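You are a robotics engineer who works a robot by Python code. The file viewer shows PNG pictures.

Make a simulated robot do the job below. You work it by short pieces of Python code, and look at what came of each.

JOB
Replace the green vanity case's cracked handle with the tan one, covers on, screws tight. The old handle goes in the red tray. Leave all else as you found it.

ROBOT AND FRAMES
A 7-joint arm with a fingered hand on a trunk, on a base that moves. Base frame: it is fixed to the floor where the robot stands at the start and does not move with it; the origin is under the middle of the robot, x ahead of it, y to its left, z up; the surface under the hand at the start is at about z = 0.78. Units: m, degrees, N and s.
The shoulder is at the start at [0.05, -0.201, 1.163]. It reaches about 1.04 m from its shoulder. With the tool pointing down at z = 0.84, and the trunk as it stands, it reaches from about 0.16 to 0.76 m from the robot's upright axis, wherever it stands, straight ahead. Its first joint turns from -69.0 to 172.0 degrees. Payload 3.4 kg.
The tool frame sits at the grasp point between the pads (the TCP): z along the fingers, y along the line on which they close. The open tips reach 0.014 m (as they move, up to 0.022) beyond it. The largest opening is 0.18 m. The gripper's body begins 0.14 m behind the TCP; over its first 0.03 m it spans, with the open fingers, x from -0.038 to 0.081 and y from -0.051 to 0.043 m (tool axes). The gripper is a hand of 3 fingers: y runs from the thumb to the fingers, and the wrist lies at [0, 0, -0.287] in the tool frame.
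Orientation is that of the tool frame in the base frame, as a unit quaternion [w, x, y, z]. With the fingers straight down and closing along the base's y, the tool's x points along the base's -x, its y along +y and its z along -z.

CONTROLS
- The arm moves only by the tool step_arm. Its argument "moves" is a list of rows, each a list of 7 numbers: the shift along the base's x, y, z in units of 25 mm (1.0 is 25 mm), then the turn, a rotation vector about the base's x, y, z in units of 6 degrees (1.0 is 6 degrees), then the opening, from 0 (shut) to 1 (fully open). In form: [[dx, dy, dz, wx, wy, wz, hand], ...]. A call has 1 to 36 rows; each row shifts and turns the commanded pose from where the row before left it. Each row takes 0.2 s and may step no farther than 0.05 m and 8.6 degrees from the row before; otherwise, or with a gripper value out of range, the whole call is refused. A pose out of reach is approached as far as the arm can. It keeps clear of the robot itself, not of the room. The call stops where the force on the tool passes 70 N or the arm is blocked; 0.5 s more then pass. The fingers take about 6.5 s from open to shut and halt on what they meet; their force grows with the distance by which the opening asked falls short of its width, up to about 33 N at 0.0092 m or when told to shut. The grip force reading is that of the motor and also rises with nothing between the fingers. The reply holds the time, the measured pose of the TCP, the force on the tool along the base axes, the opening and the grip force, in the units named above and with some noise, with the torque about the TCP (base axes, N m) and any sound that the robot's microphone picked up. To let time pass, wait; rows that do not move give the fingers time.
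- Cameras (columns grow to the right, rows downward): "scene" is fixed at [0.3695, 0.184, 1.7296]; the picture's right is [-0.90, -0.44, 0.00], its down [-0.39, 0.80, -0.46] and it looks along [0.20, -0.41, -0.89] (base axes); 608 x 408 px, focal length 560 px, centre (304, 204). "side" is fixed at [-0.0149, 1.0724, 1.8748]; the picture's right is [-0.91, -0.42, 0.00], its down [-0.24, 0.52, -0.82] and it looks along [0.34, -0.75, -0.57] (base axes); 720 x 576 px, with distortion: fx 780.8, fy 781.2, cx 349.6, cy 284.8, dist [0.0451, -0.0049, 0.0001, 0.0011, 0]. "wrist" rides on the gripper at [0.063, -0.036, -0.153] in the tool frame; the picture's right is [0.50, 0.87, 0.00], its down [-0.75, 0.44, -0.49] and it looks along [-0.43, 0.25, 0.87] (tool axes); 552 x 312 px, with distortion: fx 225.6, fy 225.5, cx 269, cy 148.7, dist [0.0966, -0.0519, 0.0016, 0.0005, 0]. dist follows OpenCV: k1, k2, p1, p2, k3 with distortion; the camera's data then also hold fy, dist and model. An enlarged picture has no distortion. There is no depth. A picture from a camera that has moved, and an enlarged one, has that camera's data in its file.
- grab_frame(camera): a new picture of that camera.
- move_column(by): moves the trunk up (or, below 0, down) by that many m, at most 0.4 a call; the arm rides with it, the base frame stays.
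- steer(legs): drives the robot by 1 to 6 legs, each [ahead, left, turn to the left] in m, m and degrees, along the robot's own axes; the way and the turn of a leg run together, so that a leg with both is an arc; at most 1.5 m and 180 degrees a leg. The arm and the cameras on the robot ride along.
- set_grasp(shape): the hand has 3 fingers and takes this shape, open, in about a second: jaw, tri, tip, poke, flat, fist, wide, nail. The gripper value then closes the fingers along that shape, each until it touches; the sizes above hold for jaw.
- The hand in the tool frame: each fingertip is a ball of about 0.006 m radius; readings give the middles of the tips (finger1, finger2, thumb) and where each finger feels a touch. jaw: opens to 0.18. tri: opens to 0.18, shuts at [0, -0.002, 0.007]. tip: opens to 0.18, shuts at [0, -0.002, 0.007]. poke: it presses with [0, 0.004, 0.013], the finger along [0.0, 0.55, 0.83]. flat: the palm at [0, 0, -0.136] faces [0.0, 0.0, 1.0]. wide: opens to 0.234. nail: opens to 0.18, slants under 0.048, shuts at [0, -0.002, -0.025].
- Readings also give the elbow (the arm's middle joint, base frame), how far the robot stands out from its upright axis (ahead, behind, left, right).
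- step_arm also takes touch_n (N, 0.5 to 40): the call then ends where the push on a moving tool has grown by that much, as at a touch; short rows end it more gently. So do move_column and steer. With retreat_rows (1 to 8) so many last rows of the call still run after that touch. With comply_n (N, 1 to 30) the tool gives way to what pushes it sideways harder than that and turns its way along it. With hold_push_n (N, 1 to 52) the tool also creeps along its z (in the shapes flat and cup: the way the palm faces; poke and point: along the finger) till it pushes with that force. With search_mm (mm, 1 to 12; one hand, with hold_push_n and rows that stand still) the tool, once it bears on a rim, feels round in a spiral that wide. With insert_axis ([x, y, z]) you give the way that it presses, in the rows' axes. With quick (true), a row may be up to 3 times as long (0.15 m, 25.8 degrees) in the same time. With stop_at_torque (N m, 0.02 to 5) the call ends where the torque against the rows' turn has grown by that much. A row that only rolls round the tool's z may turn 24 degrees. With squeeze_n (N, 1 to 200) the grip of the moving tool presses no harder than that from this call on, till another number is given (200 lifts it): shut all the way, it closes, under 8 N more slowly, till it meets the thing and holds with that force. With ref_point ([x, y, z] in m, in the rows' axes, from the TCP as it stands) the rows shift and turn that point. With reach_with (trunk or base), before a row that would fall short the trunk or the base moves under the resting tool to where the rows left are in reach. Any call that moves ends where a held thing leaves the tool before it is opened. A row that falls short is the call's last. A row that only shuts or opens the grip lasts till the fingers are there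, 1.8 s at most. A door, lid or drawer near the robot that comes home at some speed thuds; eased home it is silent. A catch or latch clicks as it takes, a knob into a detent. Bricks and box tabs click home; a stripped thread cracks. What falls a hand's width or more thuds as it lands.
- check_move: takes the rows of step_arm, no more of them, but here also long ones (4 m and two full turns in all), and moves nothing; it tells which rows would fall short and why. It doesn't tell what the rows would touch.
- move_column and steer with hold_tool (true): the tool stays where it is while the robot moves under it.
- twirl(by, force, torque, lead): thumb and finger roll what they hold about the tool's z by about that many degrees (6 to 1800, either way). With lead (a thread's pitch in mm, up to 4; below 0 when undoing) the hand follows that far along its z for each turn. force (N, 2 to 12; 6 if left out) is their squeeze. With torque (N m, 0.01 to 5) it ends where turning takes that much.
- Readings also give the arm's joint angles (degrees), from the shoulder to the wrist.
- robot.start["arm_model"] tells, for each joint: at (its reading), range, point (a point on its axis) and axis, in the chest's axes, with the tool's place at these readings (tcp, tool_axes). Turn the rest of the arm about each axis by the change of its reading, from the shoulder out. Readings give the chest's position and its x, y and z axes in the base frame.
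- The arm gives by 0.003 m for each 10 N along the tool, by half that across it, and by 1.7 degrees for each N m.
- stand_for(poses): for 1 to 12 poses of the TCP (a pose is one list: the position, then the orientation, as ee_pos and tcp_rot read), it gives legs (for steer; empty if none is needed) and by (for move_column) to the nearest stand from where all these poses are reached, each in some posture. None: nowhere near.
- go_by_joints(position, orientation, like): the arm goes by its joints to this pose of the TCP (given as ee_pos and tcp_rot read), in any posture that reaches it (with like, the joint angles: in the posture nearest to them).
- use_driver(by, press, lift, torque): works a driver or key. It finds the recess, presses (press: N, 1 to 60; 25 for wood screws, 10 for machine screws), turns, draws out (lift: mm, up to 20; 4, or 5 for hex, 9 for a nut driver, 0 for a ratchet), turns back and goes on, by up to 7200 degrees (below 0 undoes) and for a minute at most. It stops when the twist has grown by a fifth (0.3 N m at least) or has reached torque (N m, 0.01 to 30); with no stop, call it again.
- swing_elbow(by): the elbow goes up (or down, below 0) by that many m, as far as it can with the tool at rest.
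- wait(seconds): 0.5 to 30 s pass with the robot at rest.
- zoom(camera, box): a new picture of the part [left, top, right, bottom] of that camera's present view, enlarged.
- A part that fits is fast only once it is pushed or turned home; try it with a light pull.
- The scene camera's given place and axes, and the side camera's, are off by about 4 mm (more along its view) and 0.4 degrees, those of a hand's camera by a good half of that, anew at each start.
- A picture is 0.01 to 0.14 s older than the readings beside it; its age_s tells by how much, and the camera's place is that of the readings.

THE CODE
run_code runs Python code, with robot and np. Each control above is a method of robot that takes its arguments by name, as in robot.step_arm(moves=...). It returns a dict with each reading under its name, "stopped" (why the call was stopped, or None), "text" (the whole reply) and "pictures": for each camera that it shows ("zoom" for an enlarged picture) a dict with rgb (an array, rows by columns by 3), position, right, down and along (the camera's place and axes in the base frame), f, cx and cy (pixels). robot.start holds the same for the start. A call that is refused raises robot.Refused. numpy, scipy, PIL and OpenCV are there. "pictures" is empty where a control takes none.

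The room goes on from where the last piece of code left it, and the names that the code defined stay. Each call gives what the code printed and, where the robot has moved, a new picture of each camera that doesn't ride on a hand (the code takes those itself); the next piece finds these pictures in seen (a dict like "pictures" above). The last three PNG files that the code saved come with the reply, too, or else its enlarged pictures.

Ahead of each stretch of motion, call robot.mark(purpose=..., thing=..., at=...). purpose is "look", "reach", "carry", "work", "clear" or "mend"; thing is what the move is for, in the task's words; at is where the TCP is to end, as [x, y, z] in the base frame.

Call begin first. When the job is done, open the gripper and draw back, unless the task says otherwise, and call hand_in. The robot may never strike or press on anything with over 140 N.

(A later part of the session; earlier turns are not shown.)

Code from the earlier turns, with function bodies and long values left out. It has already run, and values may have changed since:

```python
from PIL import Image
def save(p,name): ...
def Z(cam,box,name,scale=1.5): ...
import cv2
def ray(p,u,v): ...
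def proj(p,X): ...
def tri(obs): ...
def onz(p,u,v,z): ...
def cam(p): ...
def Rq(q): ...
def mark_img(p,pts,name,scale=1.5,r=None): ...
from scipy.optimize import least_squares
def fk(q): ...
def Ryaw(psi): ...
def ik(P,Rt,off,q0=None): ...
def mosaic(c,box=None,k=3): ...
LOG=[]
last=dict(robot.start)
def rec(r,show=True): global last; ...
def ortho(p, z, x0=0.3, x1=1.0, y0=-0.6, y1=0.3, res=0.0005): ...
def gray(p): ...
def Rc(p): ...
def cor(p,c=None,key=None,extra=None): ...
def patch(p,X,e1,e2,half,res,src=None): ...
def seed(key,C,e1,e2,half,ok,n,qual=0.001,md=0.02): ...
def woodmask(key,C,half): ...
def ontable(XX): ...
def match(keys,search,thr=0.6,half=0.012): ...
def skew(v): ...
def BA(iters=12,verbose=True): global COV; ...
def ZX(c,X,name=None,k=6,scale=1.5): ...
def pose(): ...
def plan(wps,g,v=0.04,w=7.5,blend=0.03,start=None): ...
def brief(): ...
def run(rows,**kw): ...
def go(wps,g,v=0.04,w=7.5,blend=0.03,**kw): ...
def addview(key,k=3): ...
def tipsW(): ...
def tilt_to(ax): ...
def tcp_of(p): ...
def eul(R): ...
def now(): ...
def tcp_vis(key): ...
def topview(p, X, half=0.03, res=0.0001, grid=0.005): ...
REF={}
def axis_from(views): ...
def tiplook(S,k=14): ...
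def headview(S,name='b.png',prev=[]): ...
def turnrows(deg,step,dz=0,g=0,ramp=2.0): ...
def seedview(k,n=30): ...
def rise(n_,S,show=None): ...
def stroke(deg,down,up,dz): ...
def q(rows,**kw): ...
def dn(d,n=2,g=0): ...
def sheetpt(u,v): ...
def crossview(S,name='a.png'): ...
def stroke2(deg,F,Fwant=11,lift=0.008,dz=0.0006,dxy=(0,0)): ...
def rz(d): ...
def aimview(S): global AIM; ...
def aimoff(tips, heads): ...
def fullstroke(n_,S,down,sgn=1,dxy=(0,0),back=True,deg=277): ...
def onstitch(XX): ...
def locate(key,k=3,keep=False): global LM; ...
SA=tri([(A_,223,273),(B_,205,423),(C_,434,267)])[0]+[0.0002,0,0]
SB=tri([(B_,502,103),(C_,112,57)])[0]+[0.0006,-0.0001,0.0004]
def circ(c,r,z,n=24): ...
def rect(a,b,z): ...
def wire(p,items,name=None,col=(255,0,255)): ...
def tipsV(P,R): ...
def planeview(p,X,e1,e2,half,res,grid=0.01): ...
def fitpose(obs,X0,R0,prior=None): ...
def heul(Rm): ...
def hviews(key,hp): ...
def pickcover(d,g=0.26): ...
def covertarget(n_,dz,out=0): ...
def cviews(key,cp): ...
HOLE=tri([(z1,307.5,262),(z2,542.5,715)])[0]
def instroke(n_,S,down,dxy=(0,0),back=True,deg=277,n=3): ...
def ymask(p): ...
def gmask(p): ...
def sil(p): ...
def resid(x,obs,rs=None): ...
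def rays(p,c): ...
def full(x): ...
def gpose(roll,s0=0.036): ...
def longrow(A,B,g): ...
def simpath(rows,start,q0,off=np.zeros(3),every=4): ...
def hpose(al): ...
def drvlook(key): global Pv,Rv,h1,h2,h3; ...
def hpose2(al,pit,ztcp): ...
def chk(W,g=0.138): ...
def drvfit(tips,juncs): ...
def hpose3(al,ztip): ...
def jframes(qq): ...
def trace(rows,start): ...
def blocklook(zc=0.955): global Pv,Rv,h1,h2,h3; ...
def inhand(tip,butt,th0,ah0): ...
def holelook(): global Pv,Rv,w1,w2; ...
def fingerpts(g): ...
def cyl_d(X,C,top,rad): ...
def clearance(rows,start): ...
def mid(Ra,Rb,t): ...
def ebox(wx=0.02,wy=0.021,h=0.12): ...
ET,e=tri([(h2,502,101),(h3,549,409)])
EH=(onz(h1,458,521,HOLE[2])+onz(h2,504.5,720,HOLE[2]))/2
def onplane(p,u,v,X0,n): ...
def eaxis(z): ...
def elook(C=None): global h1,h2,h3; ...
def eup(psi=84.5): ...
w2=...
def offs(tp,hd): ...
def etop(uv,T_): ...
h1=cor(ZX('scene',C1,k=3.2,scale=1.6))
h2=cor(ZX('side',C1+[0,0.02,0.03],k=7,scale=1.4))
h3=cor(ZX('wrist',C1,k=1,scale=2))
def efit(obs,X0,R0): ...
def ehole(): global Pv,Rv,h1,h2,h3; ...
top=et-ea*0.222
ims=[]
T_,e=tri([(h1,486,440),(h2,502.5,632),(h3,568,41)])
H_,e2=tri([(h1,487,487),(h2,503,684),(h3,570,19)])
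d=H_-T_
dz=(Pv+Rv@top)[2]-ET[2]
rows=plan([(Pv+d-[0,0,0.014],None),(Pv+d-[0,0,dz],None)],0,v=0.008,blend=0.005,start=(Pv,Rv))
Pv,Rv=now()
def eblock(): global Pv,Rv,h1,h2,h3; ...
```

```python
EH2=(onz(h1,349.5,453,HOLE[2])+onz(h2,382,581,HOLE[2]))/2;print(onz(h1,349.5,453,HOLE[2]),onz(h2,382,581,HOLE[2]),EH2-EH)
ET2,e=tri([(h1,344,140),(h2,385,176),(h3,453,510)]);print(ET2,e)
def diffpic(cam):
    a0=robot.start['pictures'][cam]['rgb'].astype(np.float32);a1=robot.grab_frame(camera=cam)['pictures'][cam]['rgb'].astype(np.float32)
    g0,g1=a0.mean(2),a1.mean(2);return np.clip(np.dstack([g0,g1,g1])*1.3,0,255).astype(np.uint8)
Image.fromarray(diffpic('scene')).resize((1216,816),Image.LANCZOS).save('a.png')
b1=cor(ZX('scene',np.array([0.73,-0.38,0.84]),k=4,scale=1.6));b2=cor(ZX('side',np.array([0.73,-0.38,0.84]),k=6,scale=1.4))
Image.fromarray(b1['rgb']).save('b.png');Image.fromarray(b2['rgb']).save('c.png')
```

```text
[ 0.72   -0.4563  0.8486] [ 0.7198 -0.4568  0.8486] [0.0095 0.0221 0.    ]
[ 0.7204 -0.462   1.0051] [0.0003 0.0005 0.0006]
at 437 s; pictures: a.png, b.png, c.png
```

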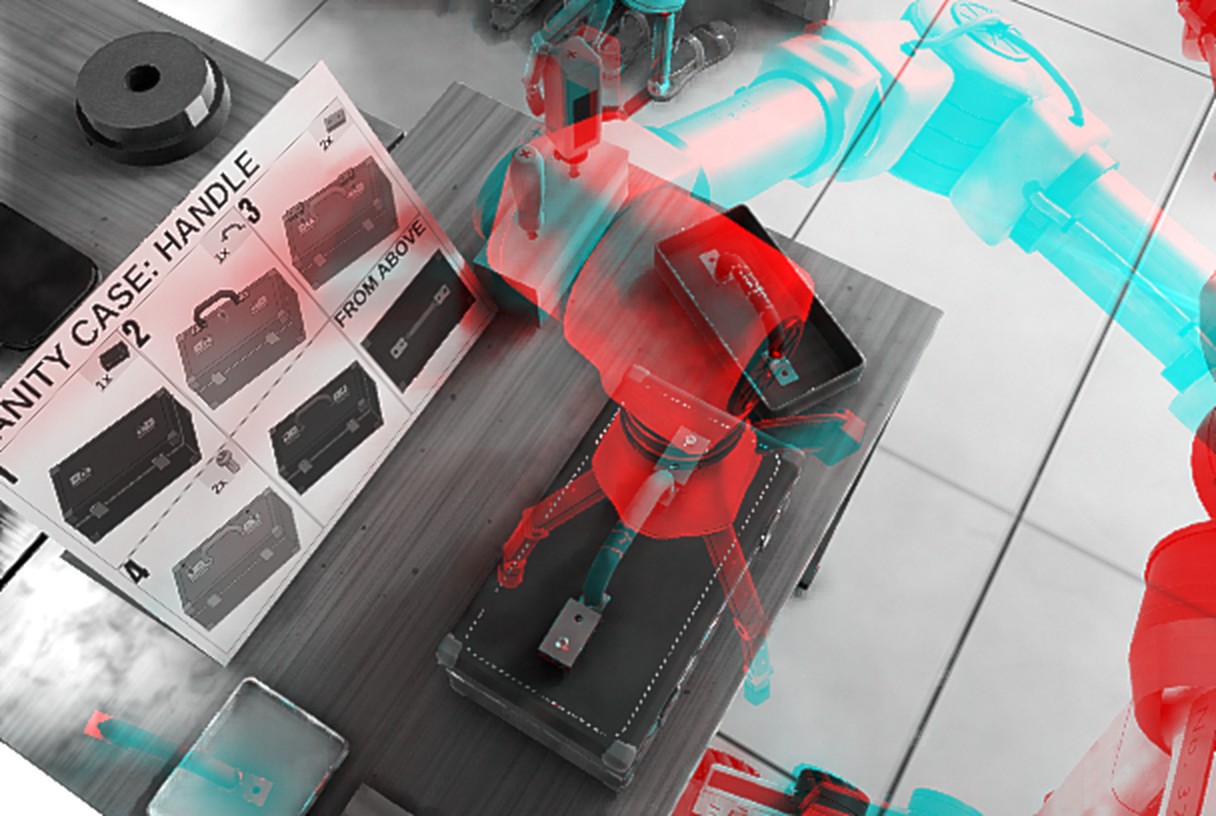

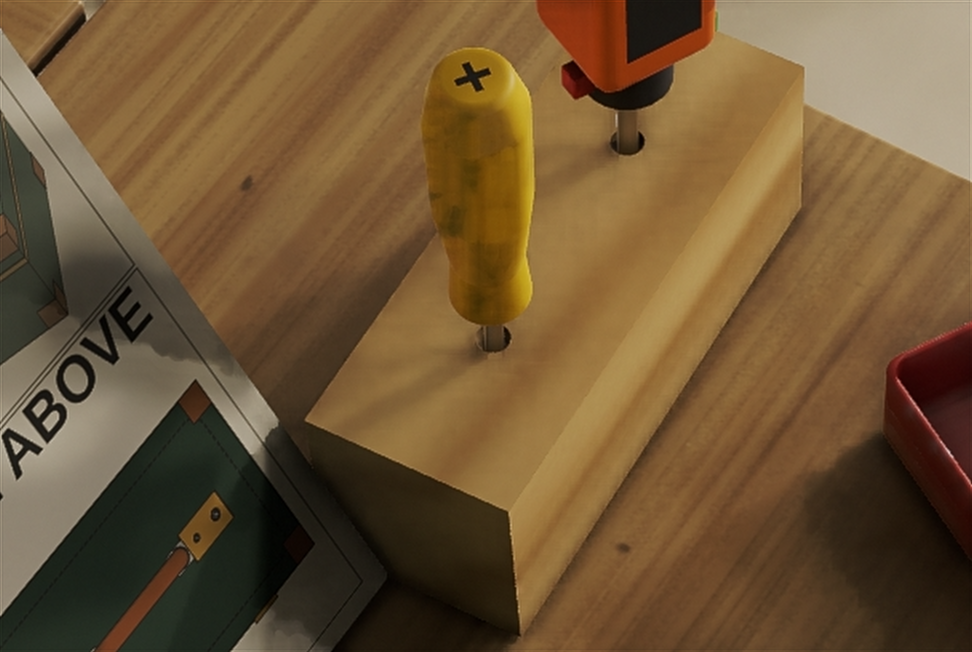

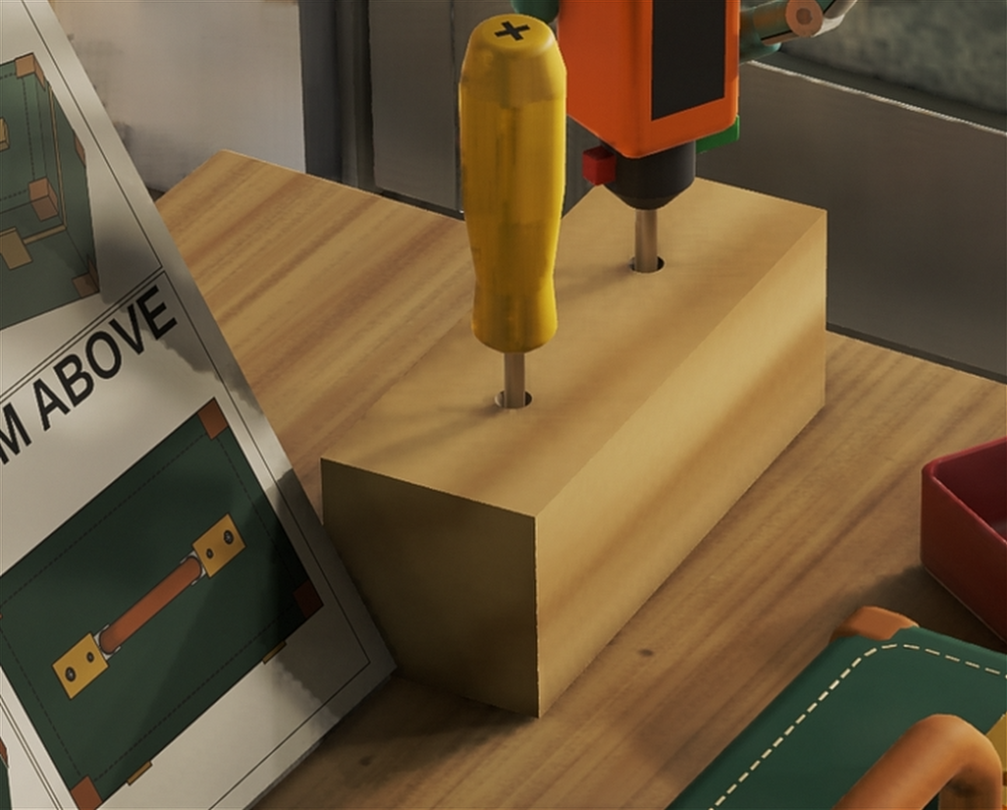

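```python
obs=[(h1,(0,0,0),(344,140)),(h2,(0,0,0),(385,176)),(h3,(0,0,0),(453,510)),(h1,(0,0,-156),(350,453)),(h2,(0,0,-156),(382,581)),
 (h1,(-13,-21,-30),(339,260)),(h1,(13,-21,-30),(406,236)),(h1,(13,-21,-94),(405,366)),(h1,(-13,-21,-94),(342,389)),
 (h2,(-13,-21,-30),(386,290)),(h2,(-13,-21,-94),(385,459))]
XE,RDr=efit(obs,ET2,rz(-130));EY=np.degrees(np.arctan2(RDr[1,0],RDr[0,0]));print(XE,EY,RDr[:,2])
HOLE0=HOLE.copy();HOLE=(onz(b1,493.5,338,HOLE[2])+onz(b2,513,399,HOLE[2]))/2;print(HOLE,HOLE-HOLE0)
YT,e=tri([(b1,472.5,77),(b2,512,31)]);print(YT,e,onz(b1,472.5,77,0.9747),onz(b2,512,31,0.9747))
EC=np.array([*(0.5*(ET2+EH2))[:2],1.0043])
R1=Ryaw(EY+180);P1=np.array([EC[0],EC[1],0.996])
rows=plan([(np.array([0.727,-0.462,0.955]),mid(Rv,R1,0.4)),(P1,R1)],lambda p:0.62 if p[2]<0.965 else 0.40,v=0.015,w=5,blend=0.02,start=(Pv,Rv))
print(clearance([[0,0,0,0,0,0,0.62]]+rows,(Pv,Rv)));print(robot.check_move(moves=rows+turnrows(-5.5-EY,15))['text'][:100])
```

```text
res mm [0.3 0.4 1.1 0.3 0.3 0.8 1.1 1.  0.8 1.6 1.7]
[ 0.7201 -0.4615  1.0049] -124.6835771096124 [ 0.004  -0.0363  0.9993]
[ 0.7226 -0.3718  0.8486] [ 0.0048  0.0222 -0.    ]
[ 0.7178 -0.3665  0.975 ] [0. 0.] [ 0.7179 -0.3667  0.9747] [ 0.718  -0.367   0.9747]
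[[46. 43. 37. 29. 22. 16. 20. 19. 19. 20. 22. 23.]
 [12. 13. 15. 16. 18. 19.  1.  3.  5.  6.  7.  8.]]
every row is in reach
fingertips at the last pose, as now bent (base frame): [[0.748, -0.464, 0.991]
at 437 s; pictures: scene, side
```

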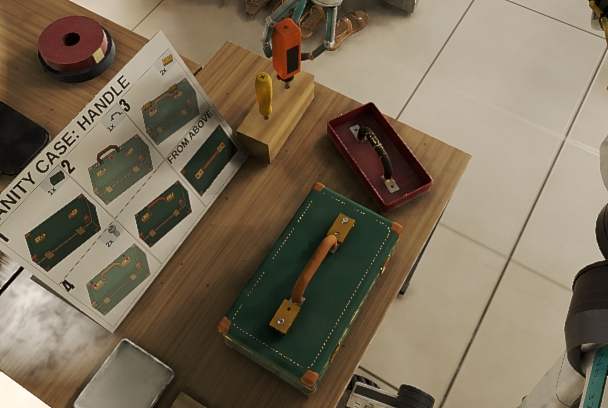

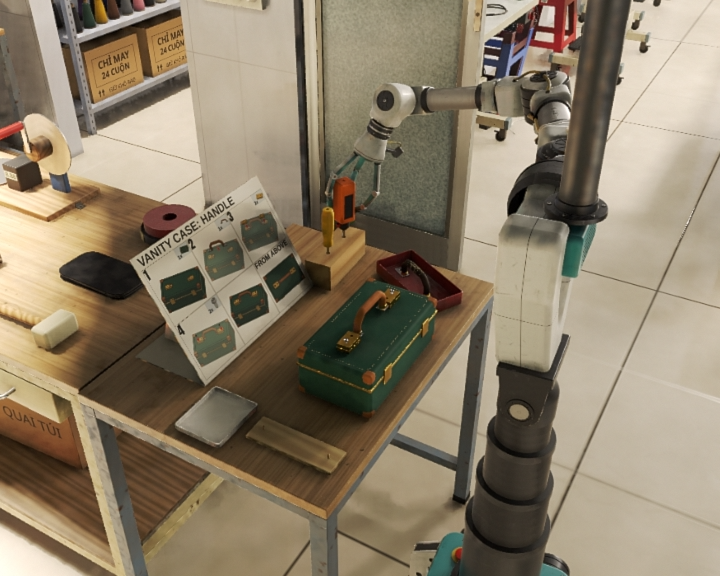

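```python
r=q([[0,0,0,0,0,0,0.52]]);print(last['fingertips'],last['gripper_force'],last.get('touch'))
Pv,Rv=now()
if np.linalg.norm(last['contact_force'])<2.5:
    robot.mark(purpose="mend",thing="electric screwdriver, turned back as found",at=[float(x) for x in P1])
    rows=plan([(np.array([0.727,-0.462,0.955]),mid(Rv,R1,0.4)),(P1,R1)],lambda p:0.52 if p[2]<0.975 else 0.40,v=0.015,w=5,blend=0.02,start=(Pv,Rv))
    print(clearance(rows,(Pv,Rv)))
    q(rows);print(last['fingertips'],last['gripper_force'],last.get('touch'))
eblock()
```

```text
438.0 [ 0.7344 -0.4798  0.9304] [ 24.08 -20.85  15.41] F [0.2, 0.5, 0.1] T [0.01, 0.02, -0.02] gap 0.094 ['mean force: [-1.33, -1.1, -0.11]']
[[0.0455, 0.0277, 0.0066], [-0.0453, 0.0254, 0.0076], [-0.0009, -0.0532, 0.0072]] 0.1 None
[[47. 40. 32. 25. 19. 15. 13. 19. 20. 22. 23.]
 [ 0.  2.  5.  8. 10. 12. 14.  5.  6.  7.  8.]]
440.8 [ 0.7186 -0.4586  0.995 ] [55.22 -0.18  0.23] F [-0.2, 0.1, -0.4] T [0.0, 0.01, 0.04] gap 0.0715 []
[[0.0363, 0.0212, 0.0067], [-0.0358, 0.0207, 0.0069], [-0.0007, -0.0428, 0.0075]] 0.1 None
at 441 s; pictures: scene, side, a.png, b.png, c.png
```

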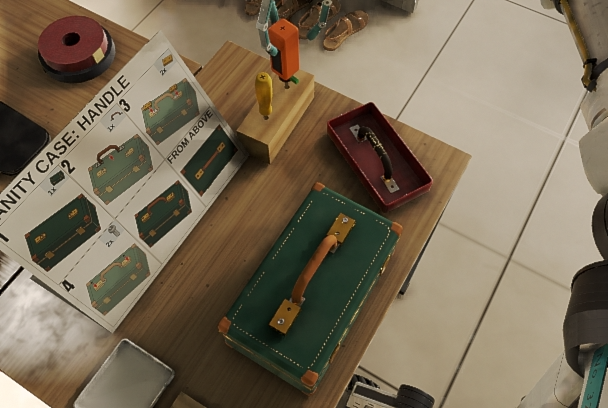

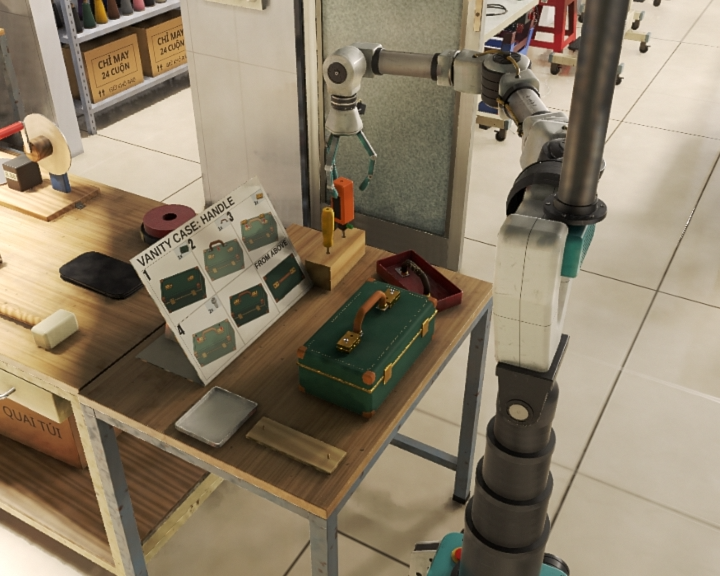

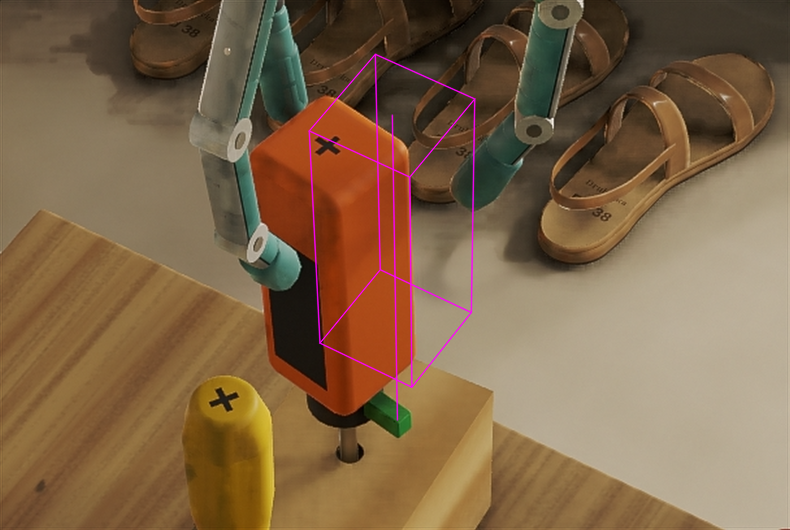

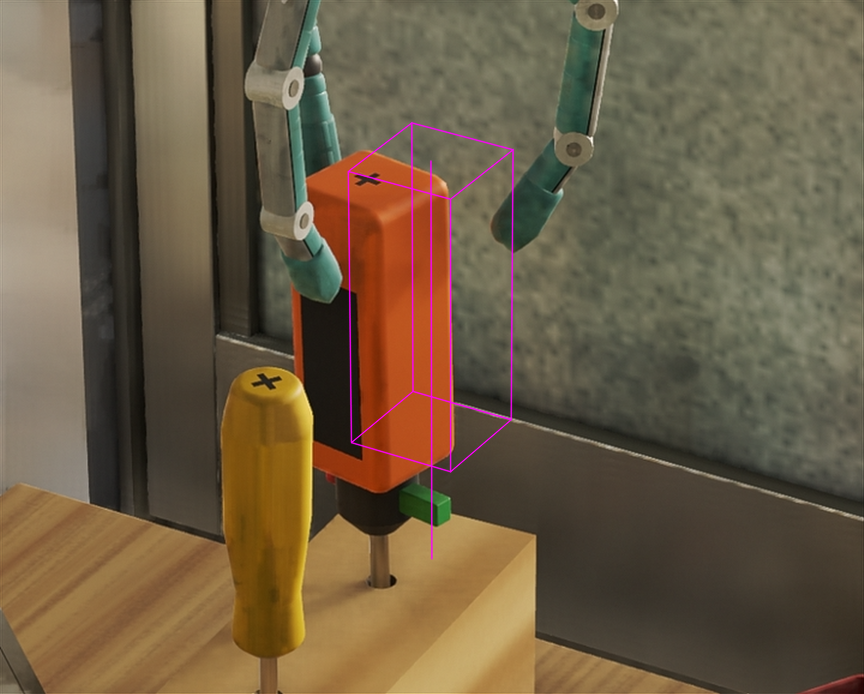

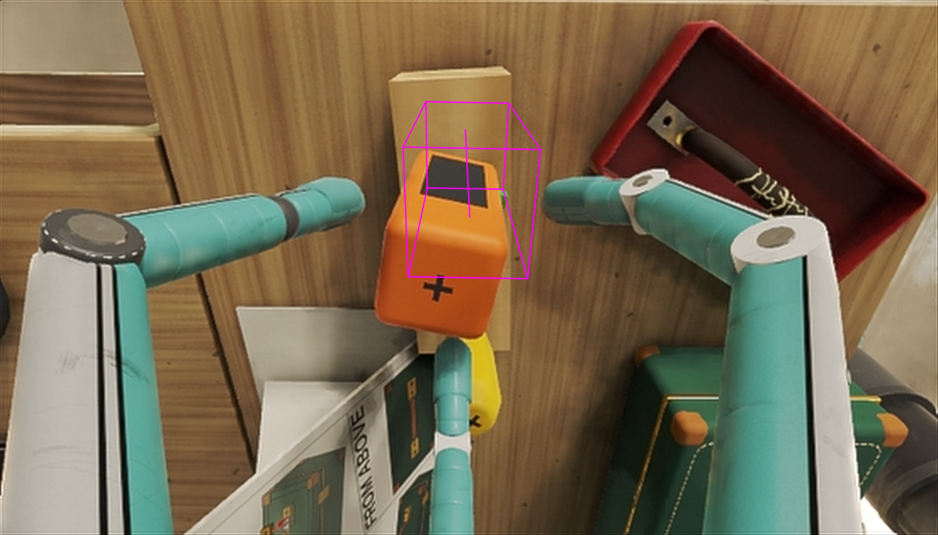

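```python
obs=[(h1,(0,0,0),(327,146)),(h2,(0,0,0),(367,180)),(h3,(0,0,0),(438,288)),(h1,(0,0,-156),(349,453)),(h2,(0,0,-156),(380,581)),
 (h1,(13,-21,-94),(326,392)),(h1,(-13,-21,-94),(276,356)),(h2,(13,-21,-30),(357,293)),(h2,(13,-21,-94),(362,461)),
 (h3,(-13,21,-30),(423,193)),(h3,(13,21,-30),(488,208)),(h3,(13,21,-94),(484,166)),(h3,(-13,21,-94),(430,154))]
XE,RDr=efit(obs,ET2,rz(163));EY=np.degrees(np.arctan2(RDr[1,0],RDr[0,0]));print(XE,EY,RDr[:,2])
psi0=EY-90;turn=(-5.5-EY)%360
P1=np.array([*(XE-RDr[:,2]*0.016)[:2],0.996]);P2=np.array([EH2[0],EH2[1],0.996])
rows1=plan([(P1,Ryaw(psi0))],0.33,start=(Pv,Rv))
rows2=turnrows(turn,20,ramp=3);print(psi0,turn,P1,P2,robot.check_move(moves=rows1+rows2)['text'][:80])
```

```text
res mm [0.5 0.3 0.2 0.2 0.1 0.3 0.4 0.3 0.1 1.3 0.1 0.2 1. ]
[ 0.7236 -0.4563  1.0051] 163.11215566320757 [ 0.0217 -0.0021  0.9998]
73.11215566320757 191.38784433679243 [ 0.7233 -0.4563  0.996 ] [ 0.7199 -0.4566  0.996 ] every row is in reach
fingertips at the last pose, as now bent (base frame): [[0
at 441 s; pictures: scene, side
```

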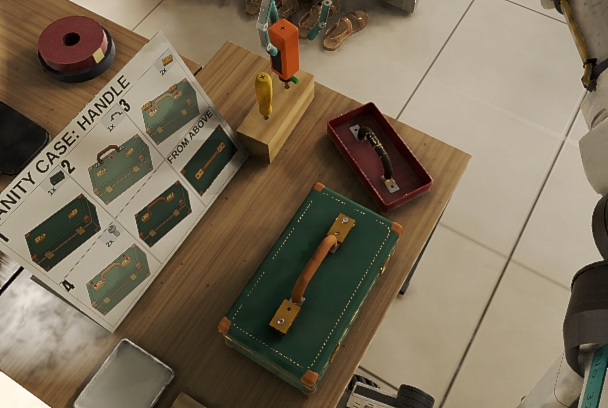

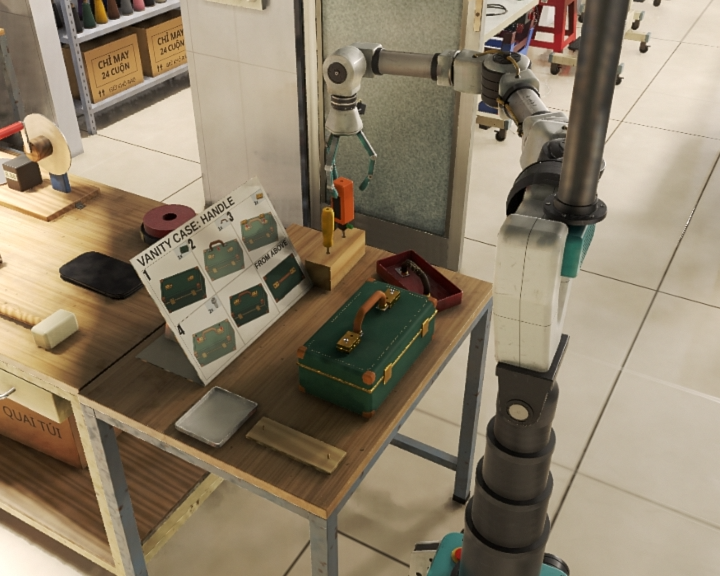

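```python
q(rows1+[[0,0,0,0,0,0,0]]*2,squeeze_n=8);print(last['fingertips'],last['gripper_force'],last.get('touch'))
if last.get('touch') and all(t is not None for t in last['touch']) and np.linalg.norm(last['contact_force'][:2])<3:
    Pv,Rv=now();tc=np.array(last['touch']);c=np.array([(tc[0,0]+tc[1,0])/2,tc[2,1]+0.0205,0.006]);print('centre in hand',c)
    d=P2-(Pv+Rv@c);d[2]=0;print(d)
    rows=[list(r_) for r_ in rows2]
    for r_ in rows[:4]: r_[0]+=d[0]/4/0.025;r_[1]+=d[1]/4/0.025
    rows=plan([(Pv+Rv@c+d-rz(a_)@Rv@c,rz(a_)@Rv) for a_ in np.linspace(0,turn,7)[1:]],0,w=8.4,start=(Pv,Rv))
    r=q(rows,touch_n=4);print(last['fingertips'],last['gripper_force'],last['joint angles'])
    if not r['stopped']:
        q([[0,0,0,0,0,0,0.36]]);print(last['fingertips'],last.get('touch'))
ET=np.array([EH2[0],EH2[1],1.0045]);eblock()
```

```text
443.6 [ 0.7234 -0.4566  0.9958] [73.1   0.05 -0.19] F [-0.4, -0.1, -0.4] T [0.01, 0.02, 0.01] gap 0.0413 ['mean force: [-0.05, -0.3, 0.29]']
[[0.0252, 0.0143, 0.0065], [-0.0248, 0.0141, 0.0073], [0.0013, -0.0217, 0.0055]] 8.1 [[0.0209, 0.0141, 0.0075], [-0.0212, 0.0139, 0.0066], [0.0003, -0.0181, 0.0054]]
centre in hand [-0.0002  0.0024  0.006 ]
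[-0.0013 -0.0008  0.    ]
449.5 [ 0.7166 -0.4564  0.9974] [-97.95   0.48   0.35] F [-0.5, 0.2, 0.4] T [-0.03, 0.05, -0.02] gap 0.0399 []
[[0.0252, 0.0143, 0.0065], [-0.0251, 0.013, 0.0068], [-0.0002, -0.023, 0.0076]] 7.1 [99.9, 63.3, -100.8, 64.4, -85.2, 89.1, -171.3]
450.7 [ 0.7166 -0.4564  0.9968] [-97.96   0.49   0.38] F [0.4, -0.5, -0.2] T [0.04, 0.03, 0.02] gap 0.0654 ['mean force: [-0.01, -0.05, 0.5]']
[[0.0327, 0.0203, 0.0075], [-0.0333, 0.0188, 0.0074], [0.0001, -0.0375, 0.0067]] None
at 451 s; pictures: scene, side, a.png, b.png, c.png
```

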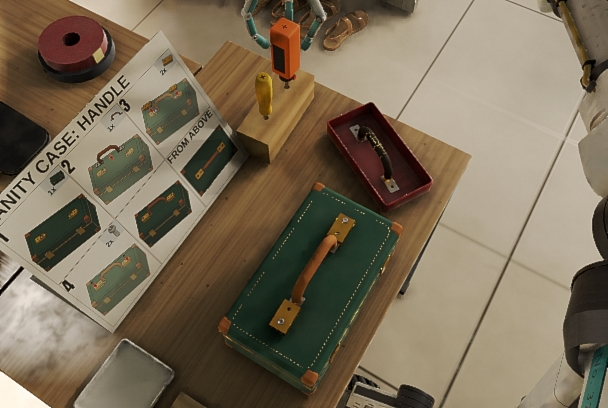

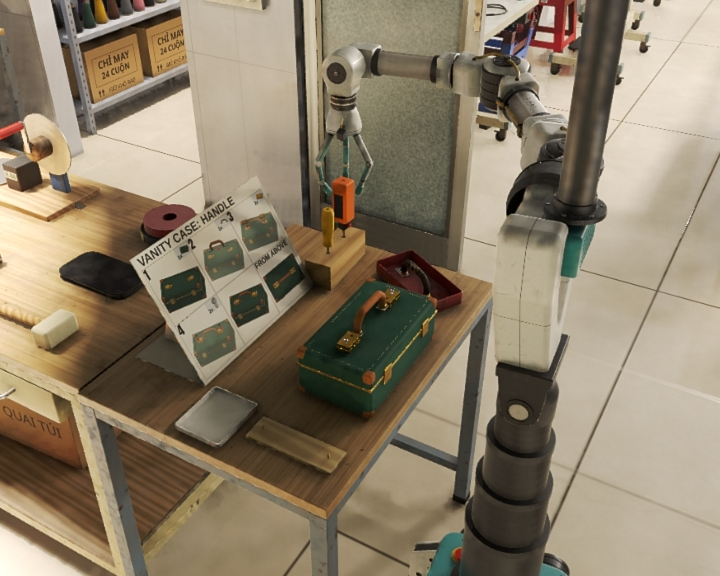

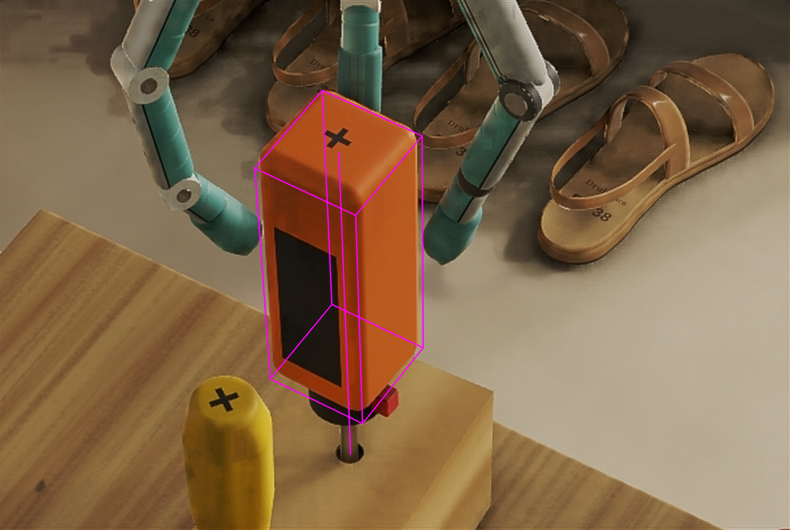

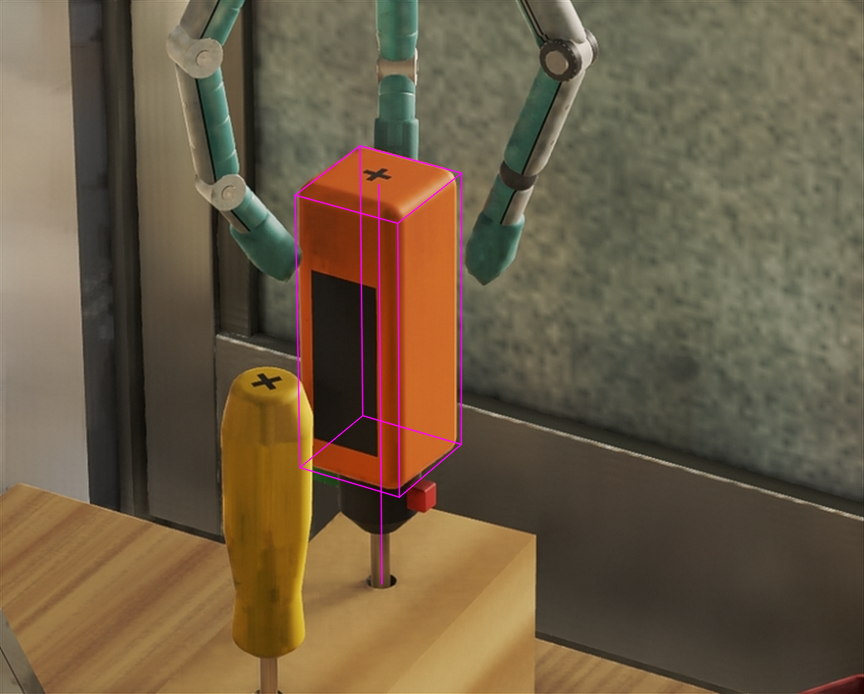

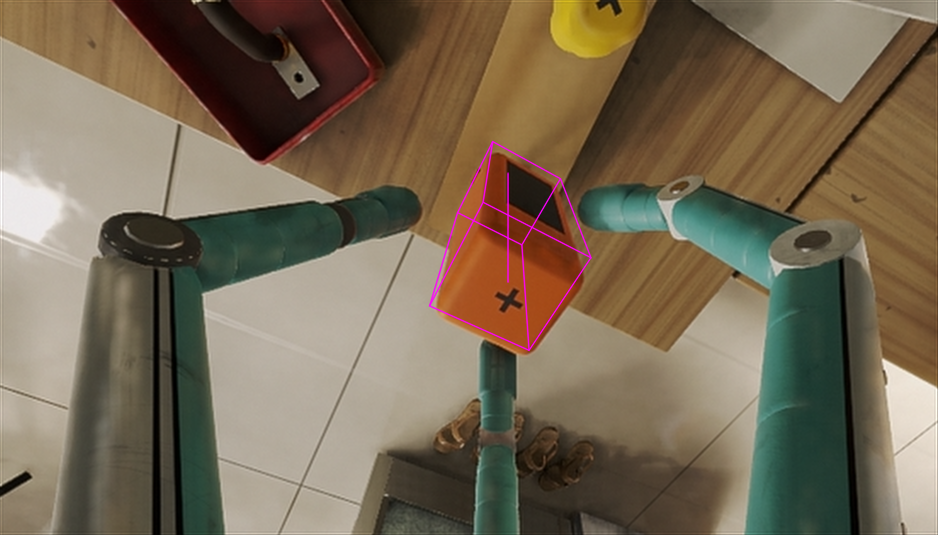

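```python
def crossang(p,X,show=None):
    im=topview(p,X,0.008,0.00004,0);g=im.astype(np.float32)[...,0];n=len(g);yy,xx=np.mgrid[:n,:n];m=(g<0.55*np.median(g))&(np.hypot(xx-n/2,yy-n/2)<n*0.48)
    cy,cx=yy[m].mean(),xx[m].mean();zc=(-(yy[m]-cy))+1j*(-(xx[m]-cx));a=np.degrees(np.angle((zc**4).sum()))/4
    if show is not None: show.append(im)
    return round(a,1),X+np.array([-(cy-n/2),-(cx-n/2),0])*0.00004
sh=[]
y1=cor(ZX('scene',YT,k=14,scale=1));y2=cor(ZX('side',YT,k=20,scale=1));y3=cor(ZX('wrist',YT-[0,0,0.03],k=5,scale=2))
print(crossang(y1,YT,sh),crossang(y2,YT,sh),crossang(y3,onz(y3,*proj(y3,YT),0.975),sh),crossang(w2,onz(w2,676,93,0.9758),sh))
Image.fromarray(np.hstack(sh)).save('a.png')
Image.fromarray(np.hstack([topview(y3,YT+[0.0006,-0.0006,-0.016],0.025,0.00007,0),topview(y1,YT+[0.0006,-0.0006,-0.016],0.025,0.00007,0)])).save('b.png')
```

```text
code144:4: RuntimeWarning: Mean of empty slice.
  cy,cx=yy[m].mean(),xx[m].mean();zc=(-(yy[m]-cy))+1j*(-(xx[m]-cx));a=np.degrees(np.angle((zc**4).sum()))/4
numpy/_core/_methods.py:144: RuntimeWarning: invalid value encountered in scalar divide
  ret = ret.dtype.type(ret / rcount)
(np.float64(-39.0), array([ 0.7176, -0.3665,  0.975 ])) (np.float64(-39.5), array([ 0.7177, -0.3664,  0.975 ])) (np.float64(0.0), array([  nan,   nan, 0.975])) (np.float64(0.0), array([   nan,    nan, 0.9758]))
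at 451 s; pictures: a.png, b.png
```

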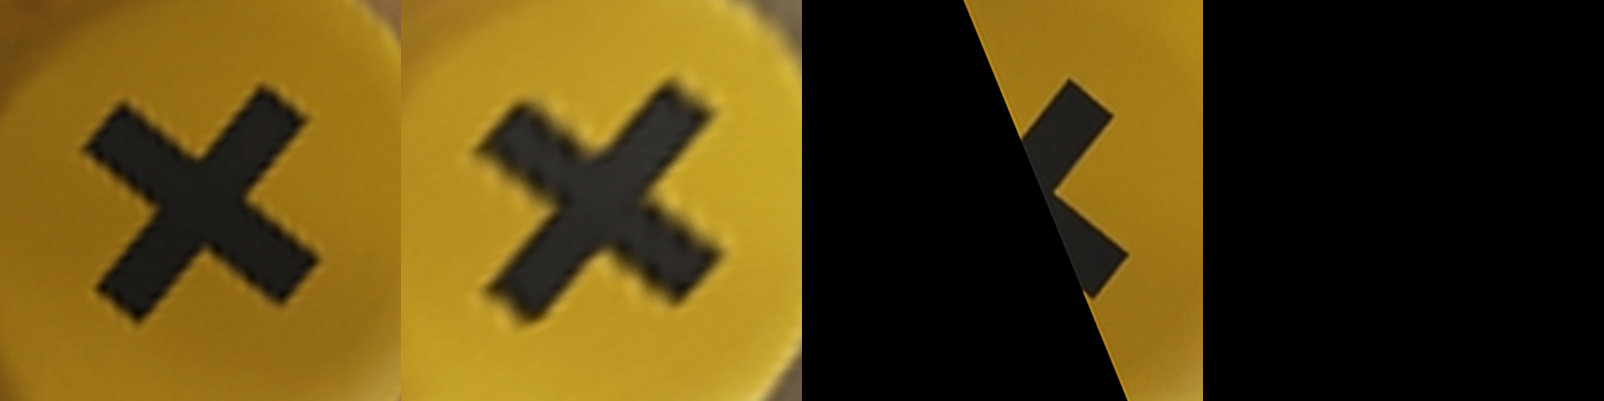

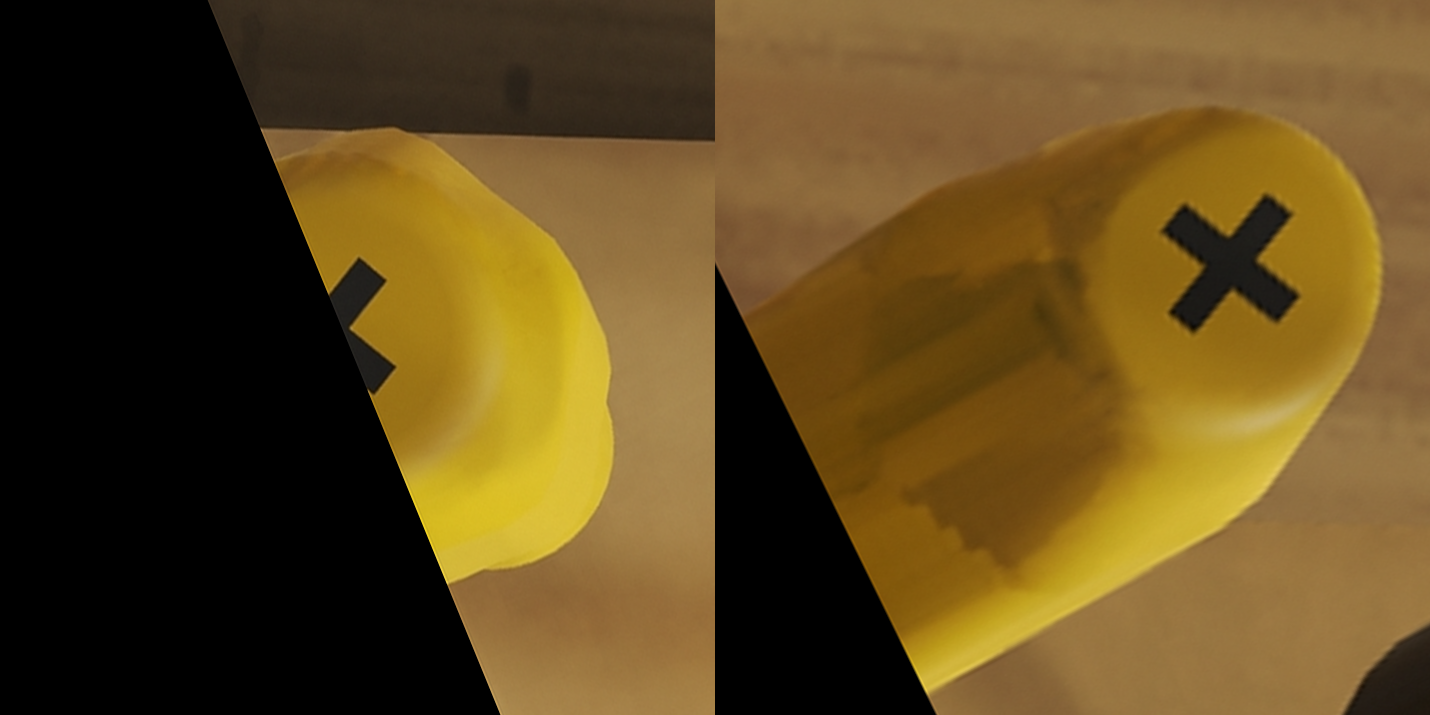

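```python
Pv,Rv=locate('w48');YT=np.array([0.7177,-0.3665,0.975])
EC=np.array([0.7225,-0.459,1.005])
def yaxis(z): return HOLE+(YT-HOLE)*(z-0.82)/(0.975-0.82)*[1,1,0]+[0,0,z-HOLE[2]]
PY=yaxis(0.930)+[0,0,0.0065];RY=Ryaw(171);print(PY)
H_keep=HOLE.copy();HOLE=np.array([*yaxis(0.96)[:2],HOLE[2]])
rows=plan([(Pv+[0,0,0.04],None),(np.array([YT[0],YT[1],1.035]),RY),(np.array([YT[0],YT[1],0.995]),None)],lambda p:0.36 if p[1]<-0.44 else 0.27,v=0.025,w=8.4,blend=0.015,start=(Pv,Rv))
print(clearance(rows+dn(0.058,4,0.27),(Pv,Rv)));HOLE=H_keep
robot.mark(purpose="reach",thing="yellow screwdriver",at=[float(x) for x in PY])
q(rows);Pv,Rv=locate('w49')
y3=cor(ZX('wrist',YT-[0,0,0.02],k=4,scale=2),key='w49');sh=[]
print(crossang(y3,YT,sh),crossang(cor(ZX('scene',YT,k=14,scale=1)),YT,sh))
Image.fromarray(y3['rgb']).save('a.png');save(ZX('side',YT-[0,0.03,0.03],k=6,scale=1.2),'b.png')
```

```text
w48 n 3 med px 0.07 vis [ 0.7165 -0.4563  0.9944] [-97.94   0.48   0.42] corr [-0.1 -1.3  2.3  0.5  0.4  0. ]
[ 0.7191 -0.368   0.9365]
[[43. 54. 59. 60. 59. 54. 49. 46. 45. 45. 45. 45. 44. 35. 18. 11.  6.  6.  6.  6.]
 [-1.  4. 12. 14. 14. 14. 15. 15. 17. 22. 31. 40. 41. 41. 36. 35. 34. 34. 34. 34.]]
454.5 [ 0.7183 -0.3655  0.9973] [171.27   0.27  -0.23] F [0.4, 0.0, -0.7] T [0.01, 0.01, -0.02] gap 0.0477 []
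w49 n 79 med px 0.06 vis [ 0.7195 -0.3658  0.9979] [171.21   0.24  -0.33] corr [ 0.6 -0.8 -1.1 -0.   0.9  1.4]
(np.float64(-39.3), array([ 0.718 , -0.3667,  0.975 ])) (np.float64(-39.0), array([ 0.7176, -0.3665,  0.975 ]))
at 455 s; pictures: scene, side, a.png, b.png
```

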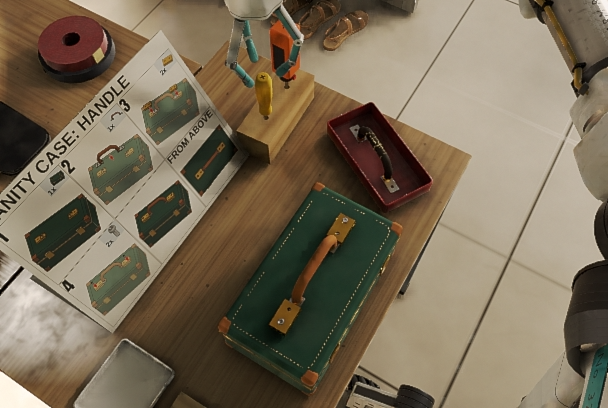

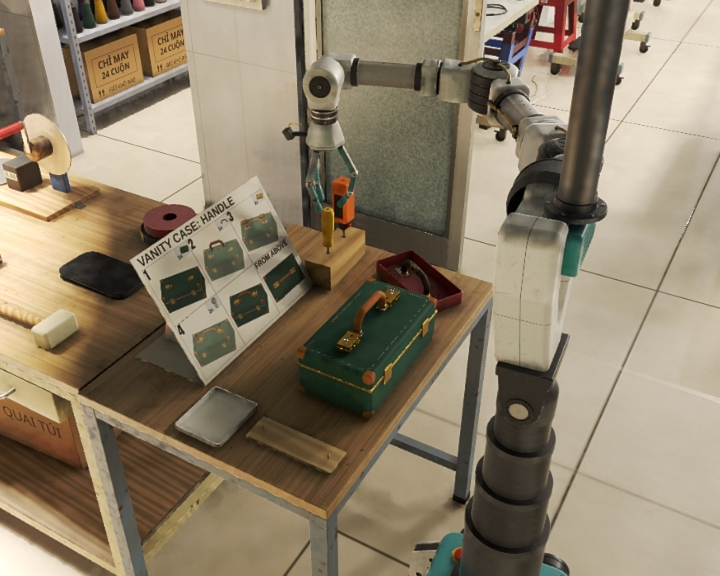

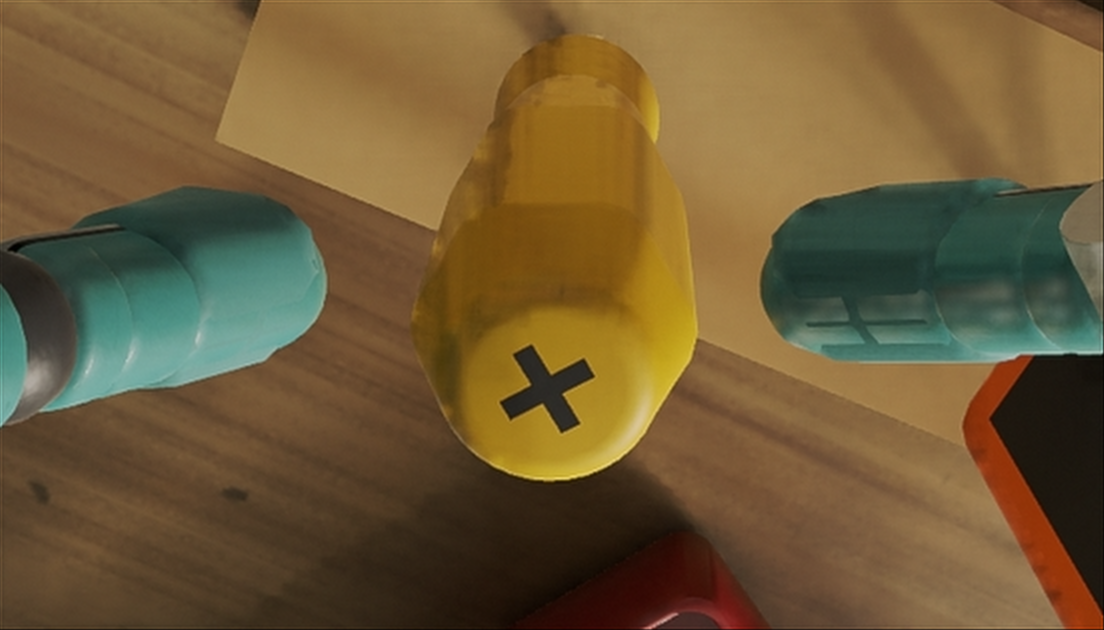

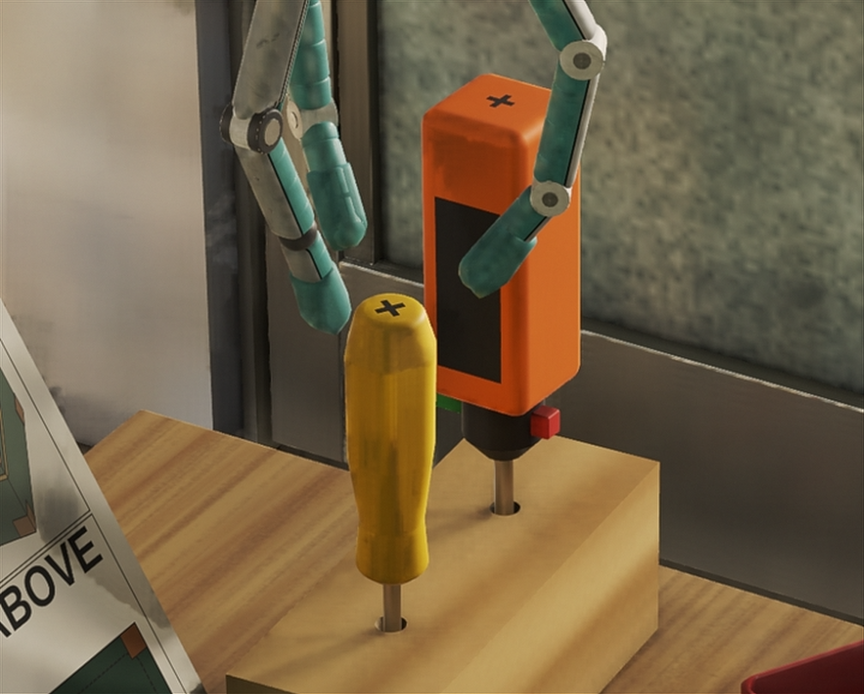

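```python
pts=np.array([onz(y3,u,v,0.875)[:2] for u,v in ((497,100),(510,68),(540,43),(580,35),(620,46),(648,78),(659,115))])
r_=least_squares(lambda c:np.linalg.norm(pts-c[:2],axis=1)-c[2],[*HOLE[:2],0.0127]);print(r_.x,yaxis(0.875))
YT=np.array([0.7179,-0.3666,0.975]);ax=YT-(np.r_[r_.x[:2],0.875]+yaxis(0.875))/2;ax/=np.linalg.norm(ax);print(ax)
RY2=tilt_to(ax)@RY;PY=YT-ax*0.036
q(plan([(PY+ax*0.035,RY2),(PY,None)],lambda p:0.27 if p[2]>0.955 else 0.22,v=0.018,blend=0.01,start=(Pv,Rv)))
Pv,Rv=locate('w50');d=PY-Pv;d-=ax*(d@ax);print('err',Pv-PY,last.get('touch'))
rows=[[0,0,0,0,0,0,0]]*2
if np.linalg.norm(d)>0.0006: rows=[[*(d/0.025),0,0,0,0.2]]+rows
q(rows,squeeze_n=16);print(last['fingertips'],last['gripper_force'],last.get('touch'))
def gripstate():
    f=np.array(last['fingertips']);print('   ang',(np.degrees(np.arctan2(f[:,1],f[:,0]))-[30,150,-90]).round().astype(int),'r',(np.hypot(f[:,0],f[:,1])*1000).round(1),'z',(f[:,2]*1000).round(1),'N',last['gripper_force'],'J7',last['joint angles'][6])
def topmark(s=0.036):
    P,R=now();X=P-R[:,2]*s;z=cor(ZX('wrist',X,k=4,scale=1))
    g=z['rgb'].astype(np.float32);yel=ymask(z);n,l,st,_=cv2.connectedComponentsWithStats(yel);m=(l==1+np.argmax(st[1:,4])).astype(np.uint8)
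    from scipy.ndimage import binary_fill_holes
    hole=binary_fill_holes(m)&(g[...,0]<70);n,l,st,ce=cv2.connectedComponentsWithStats(hole.astype(np.uint8));u,v=ce[1+np.argmax(st[1:,4])]
    a,Xc=crossang(z,onz(z,u,v,X[2]));print('   top in hand',(R.T@(Xc-P)*1000).round(1),'cross',a,'cross-psi',round((a-eul(R)[0])%90,1));return a
gripstate();topmark()
save(ZX('side',YT-[0,0.03,0.03],k=6,scale=1.2),'b.png')
```

```text
[ 0.7208 -0.37    0.0123] [ 0.7209 -0.3699  0.875 ]
[-0.0298  0.0336  0.999 ]
456.9 [ 0.7193 -0.3689  0.938 ] [171.22  -1.84  -1.78] F [0.5, 0.1, 0.4] T [0.01, -0.01, 0.0] gap 0.0398 []
w50 n 65 med px 0.06 vis [ 0.7197 -0.3685  0.9387] [171.17  -1.78  -1.81] corr [-0.2 -0.3 -1.  -1.  -0.2  0.7]
err [ 0.0007 -0.0007 -0.0003] None
459.0 [ 0.7182 -0.3679  0.9377] [171.25  -1.7   -1.82] F [0.9, -0.3, -0.6] T [-0.07, -0.02, 0.03] gap 0.0262 ['mean force: [-0.05, -0.21, -0.09]']
[[0.015, 0.0091, 0.0069], [-0.0137, 0.0081, 0.0068], [0.0002, -0.0166, 0.0068]] 16.1 [[0.011, 0.0071, 0.0067], [-0.0115, 0.0066, 0.0069], [0.0001, -0.0144, 0.0062]]
   ang [ 1 -1  1] r [17.5 15.9 16.6] z [6.9 6.8 6.8] N 16.1 J7 -65.0
   top in hand [ -0.9   0.6 -36. ] cross -39.0 cross-psi 59.8
at 459 s; pictures: scene, side, b.png
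```

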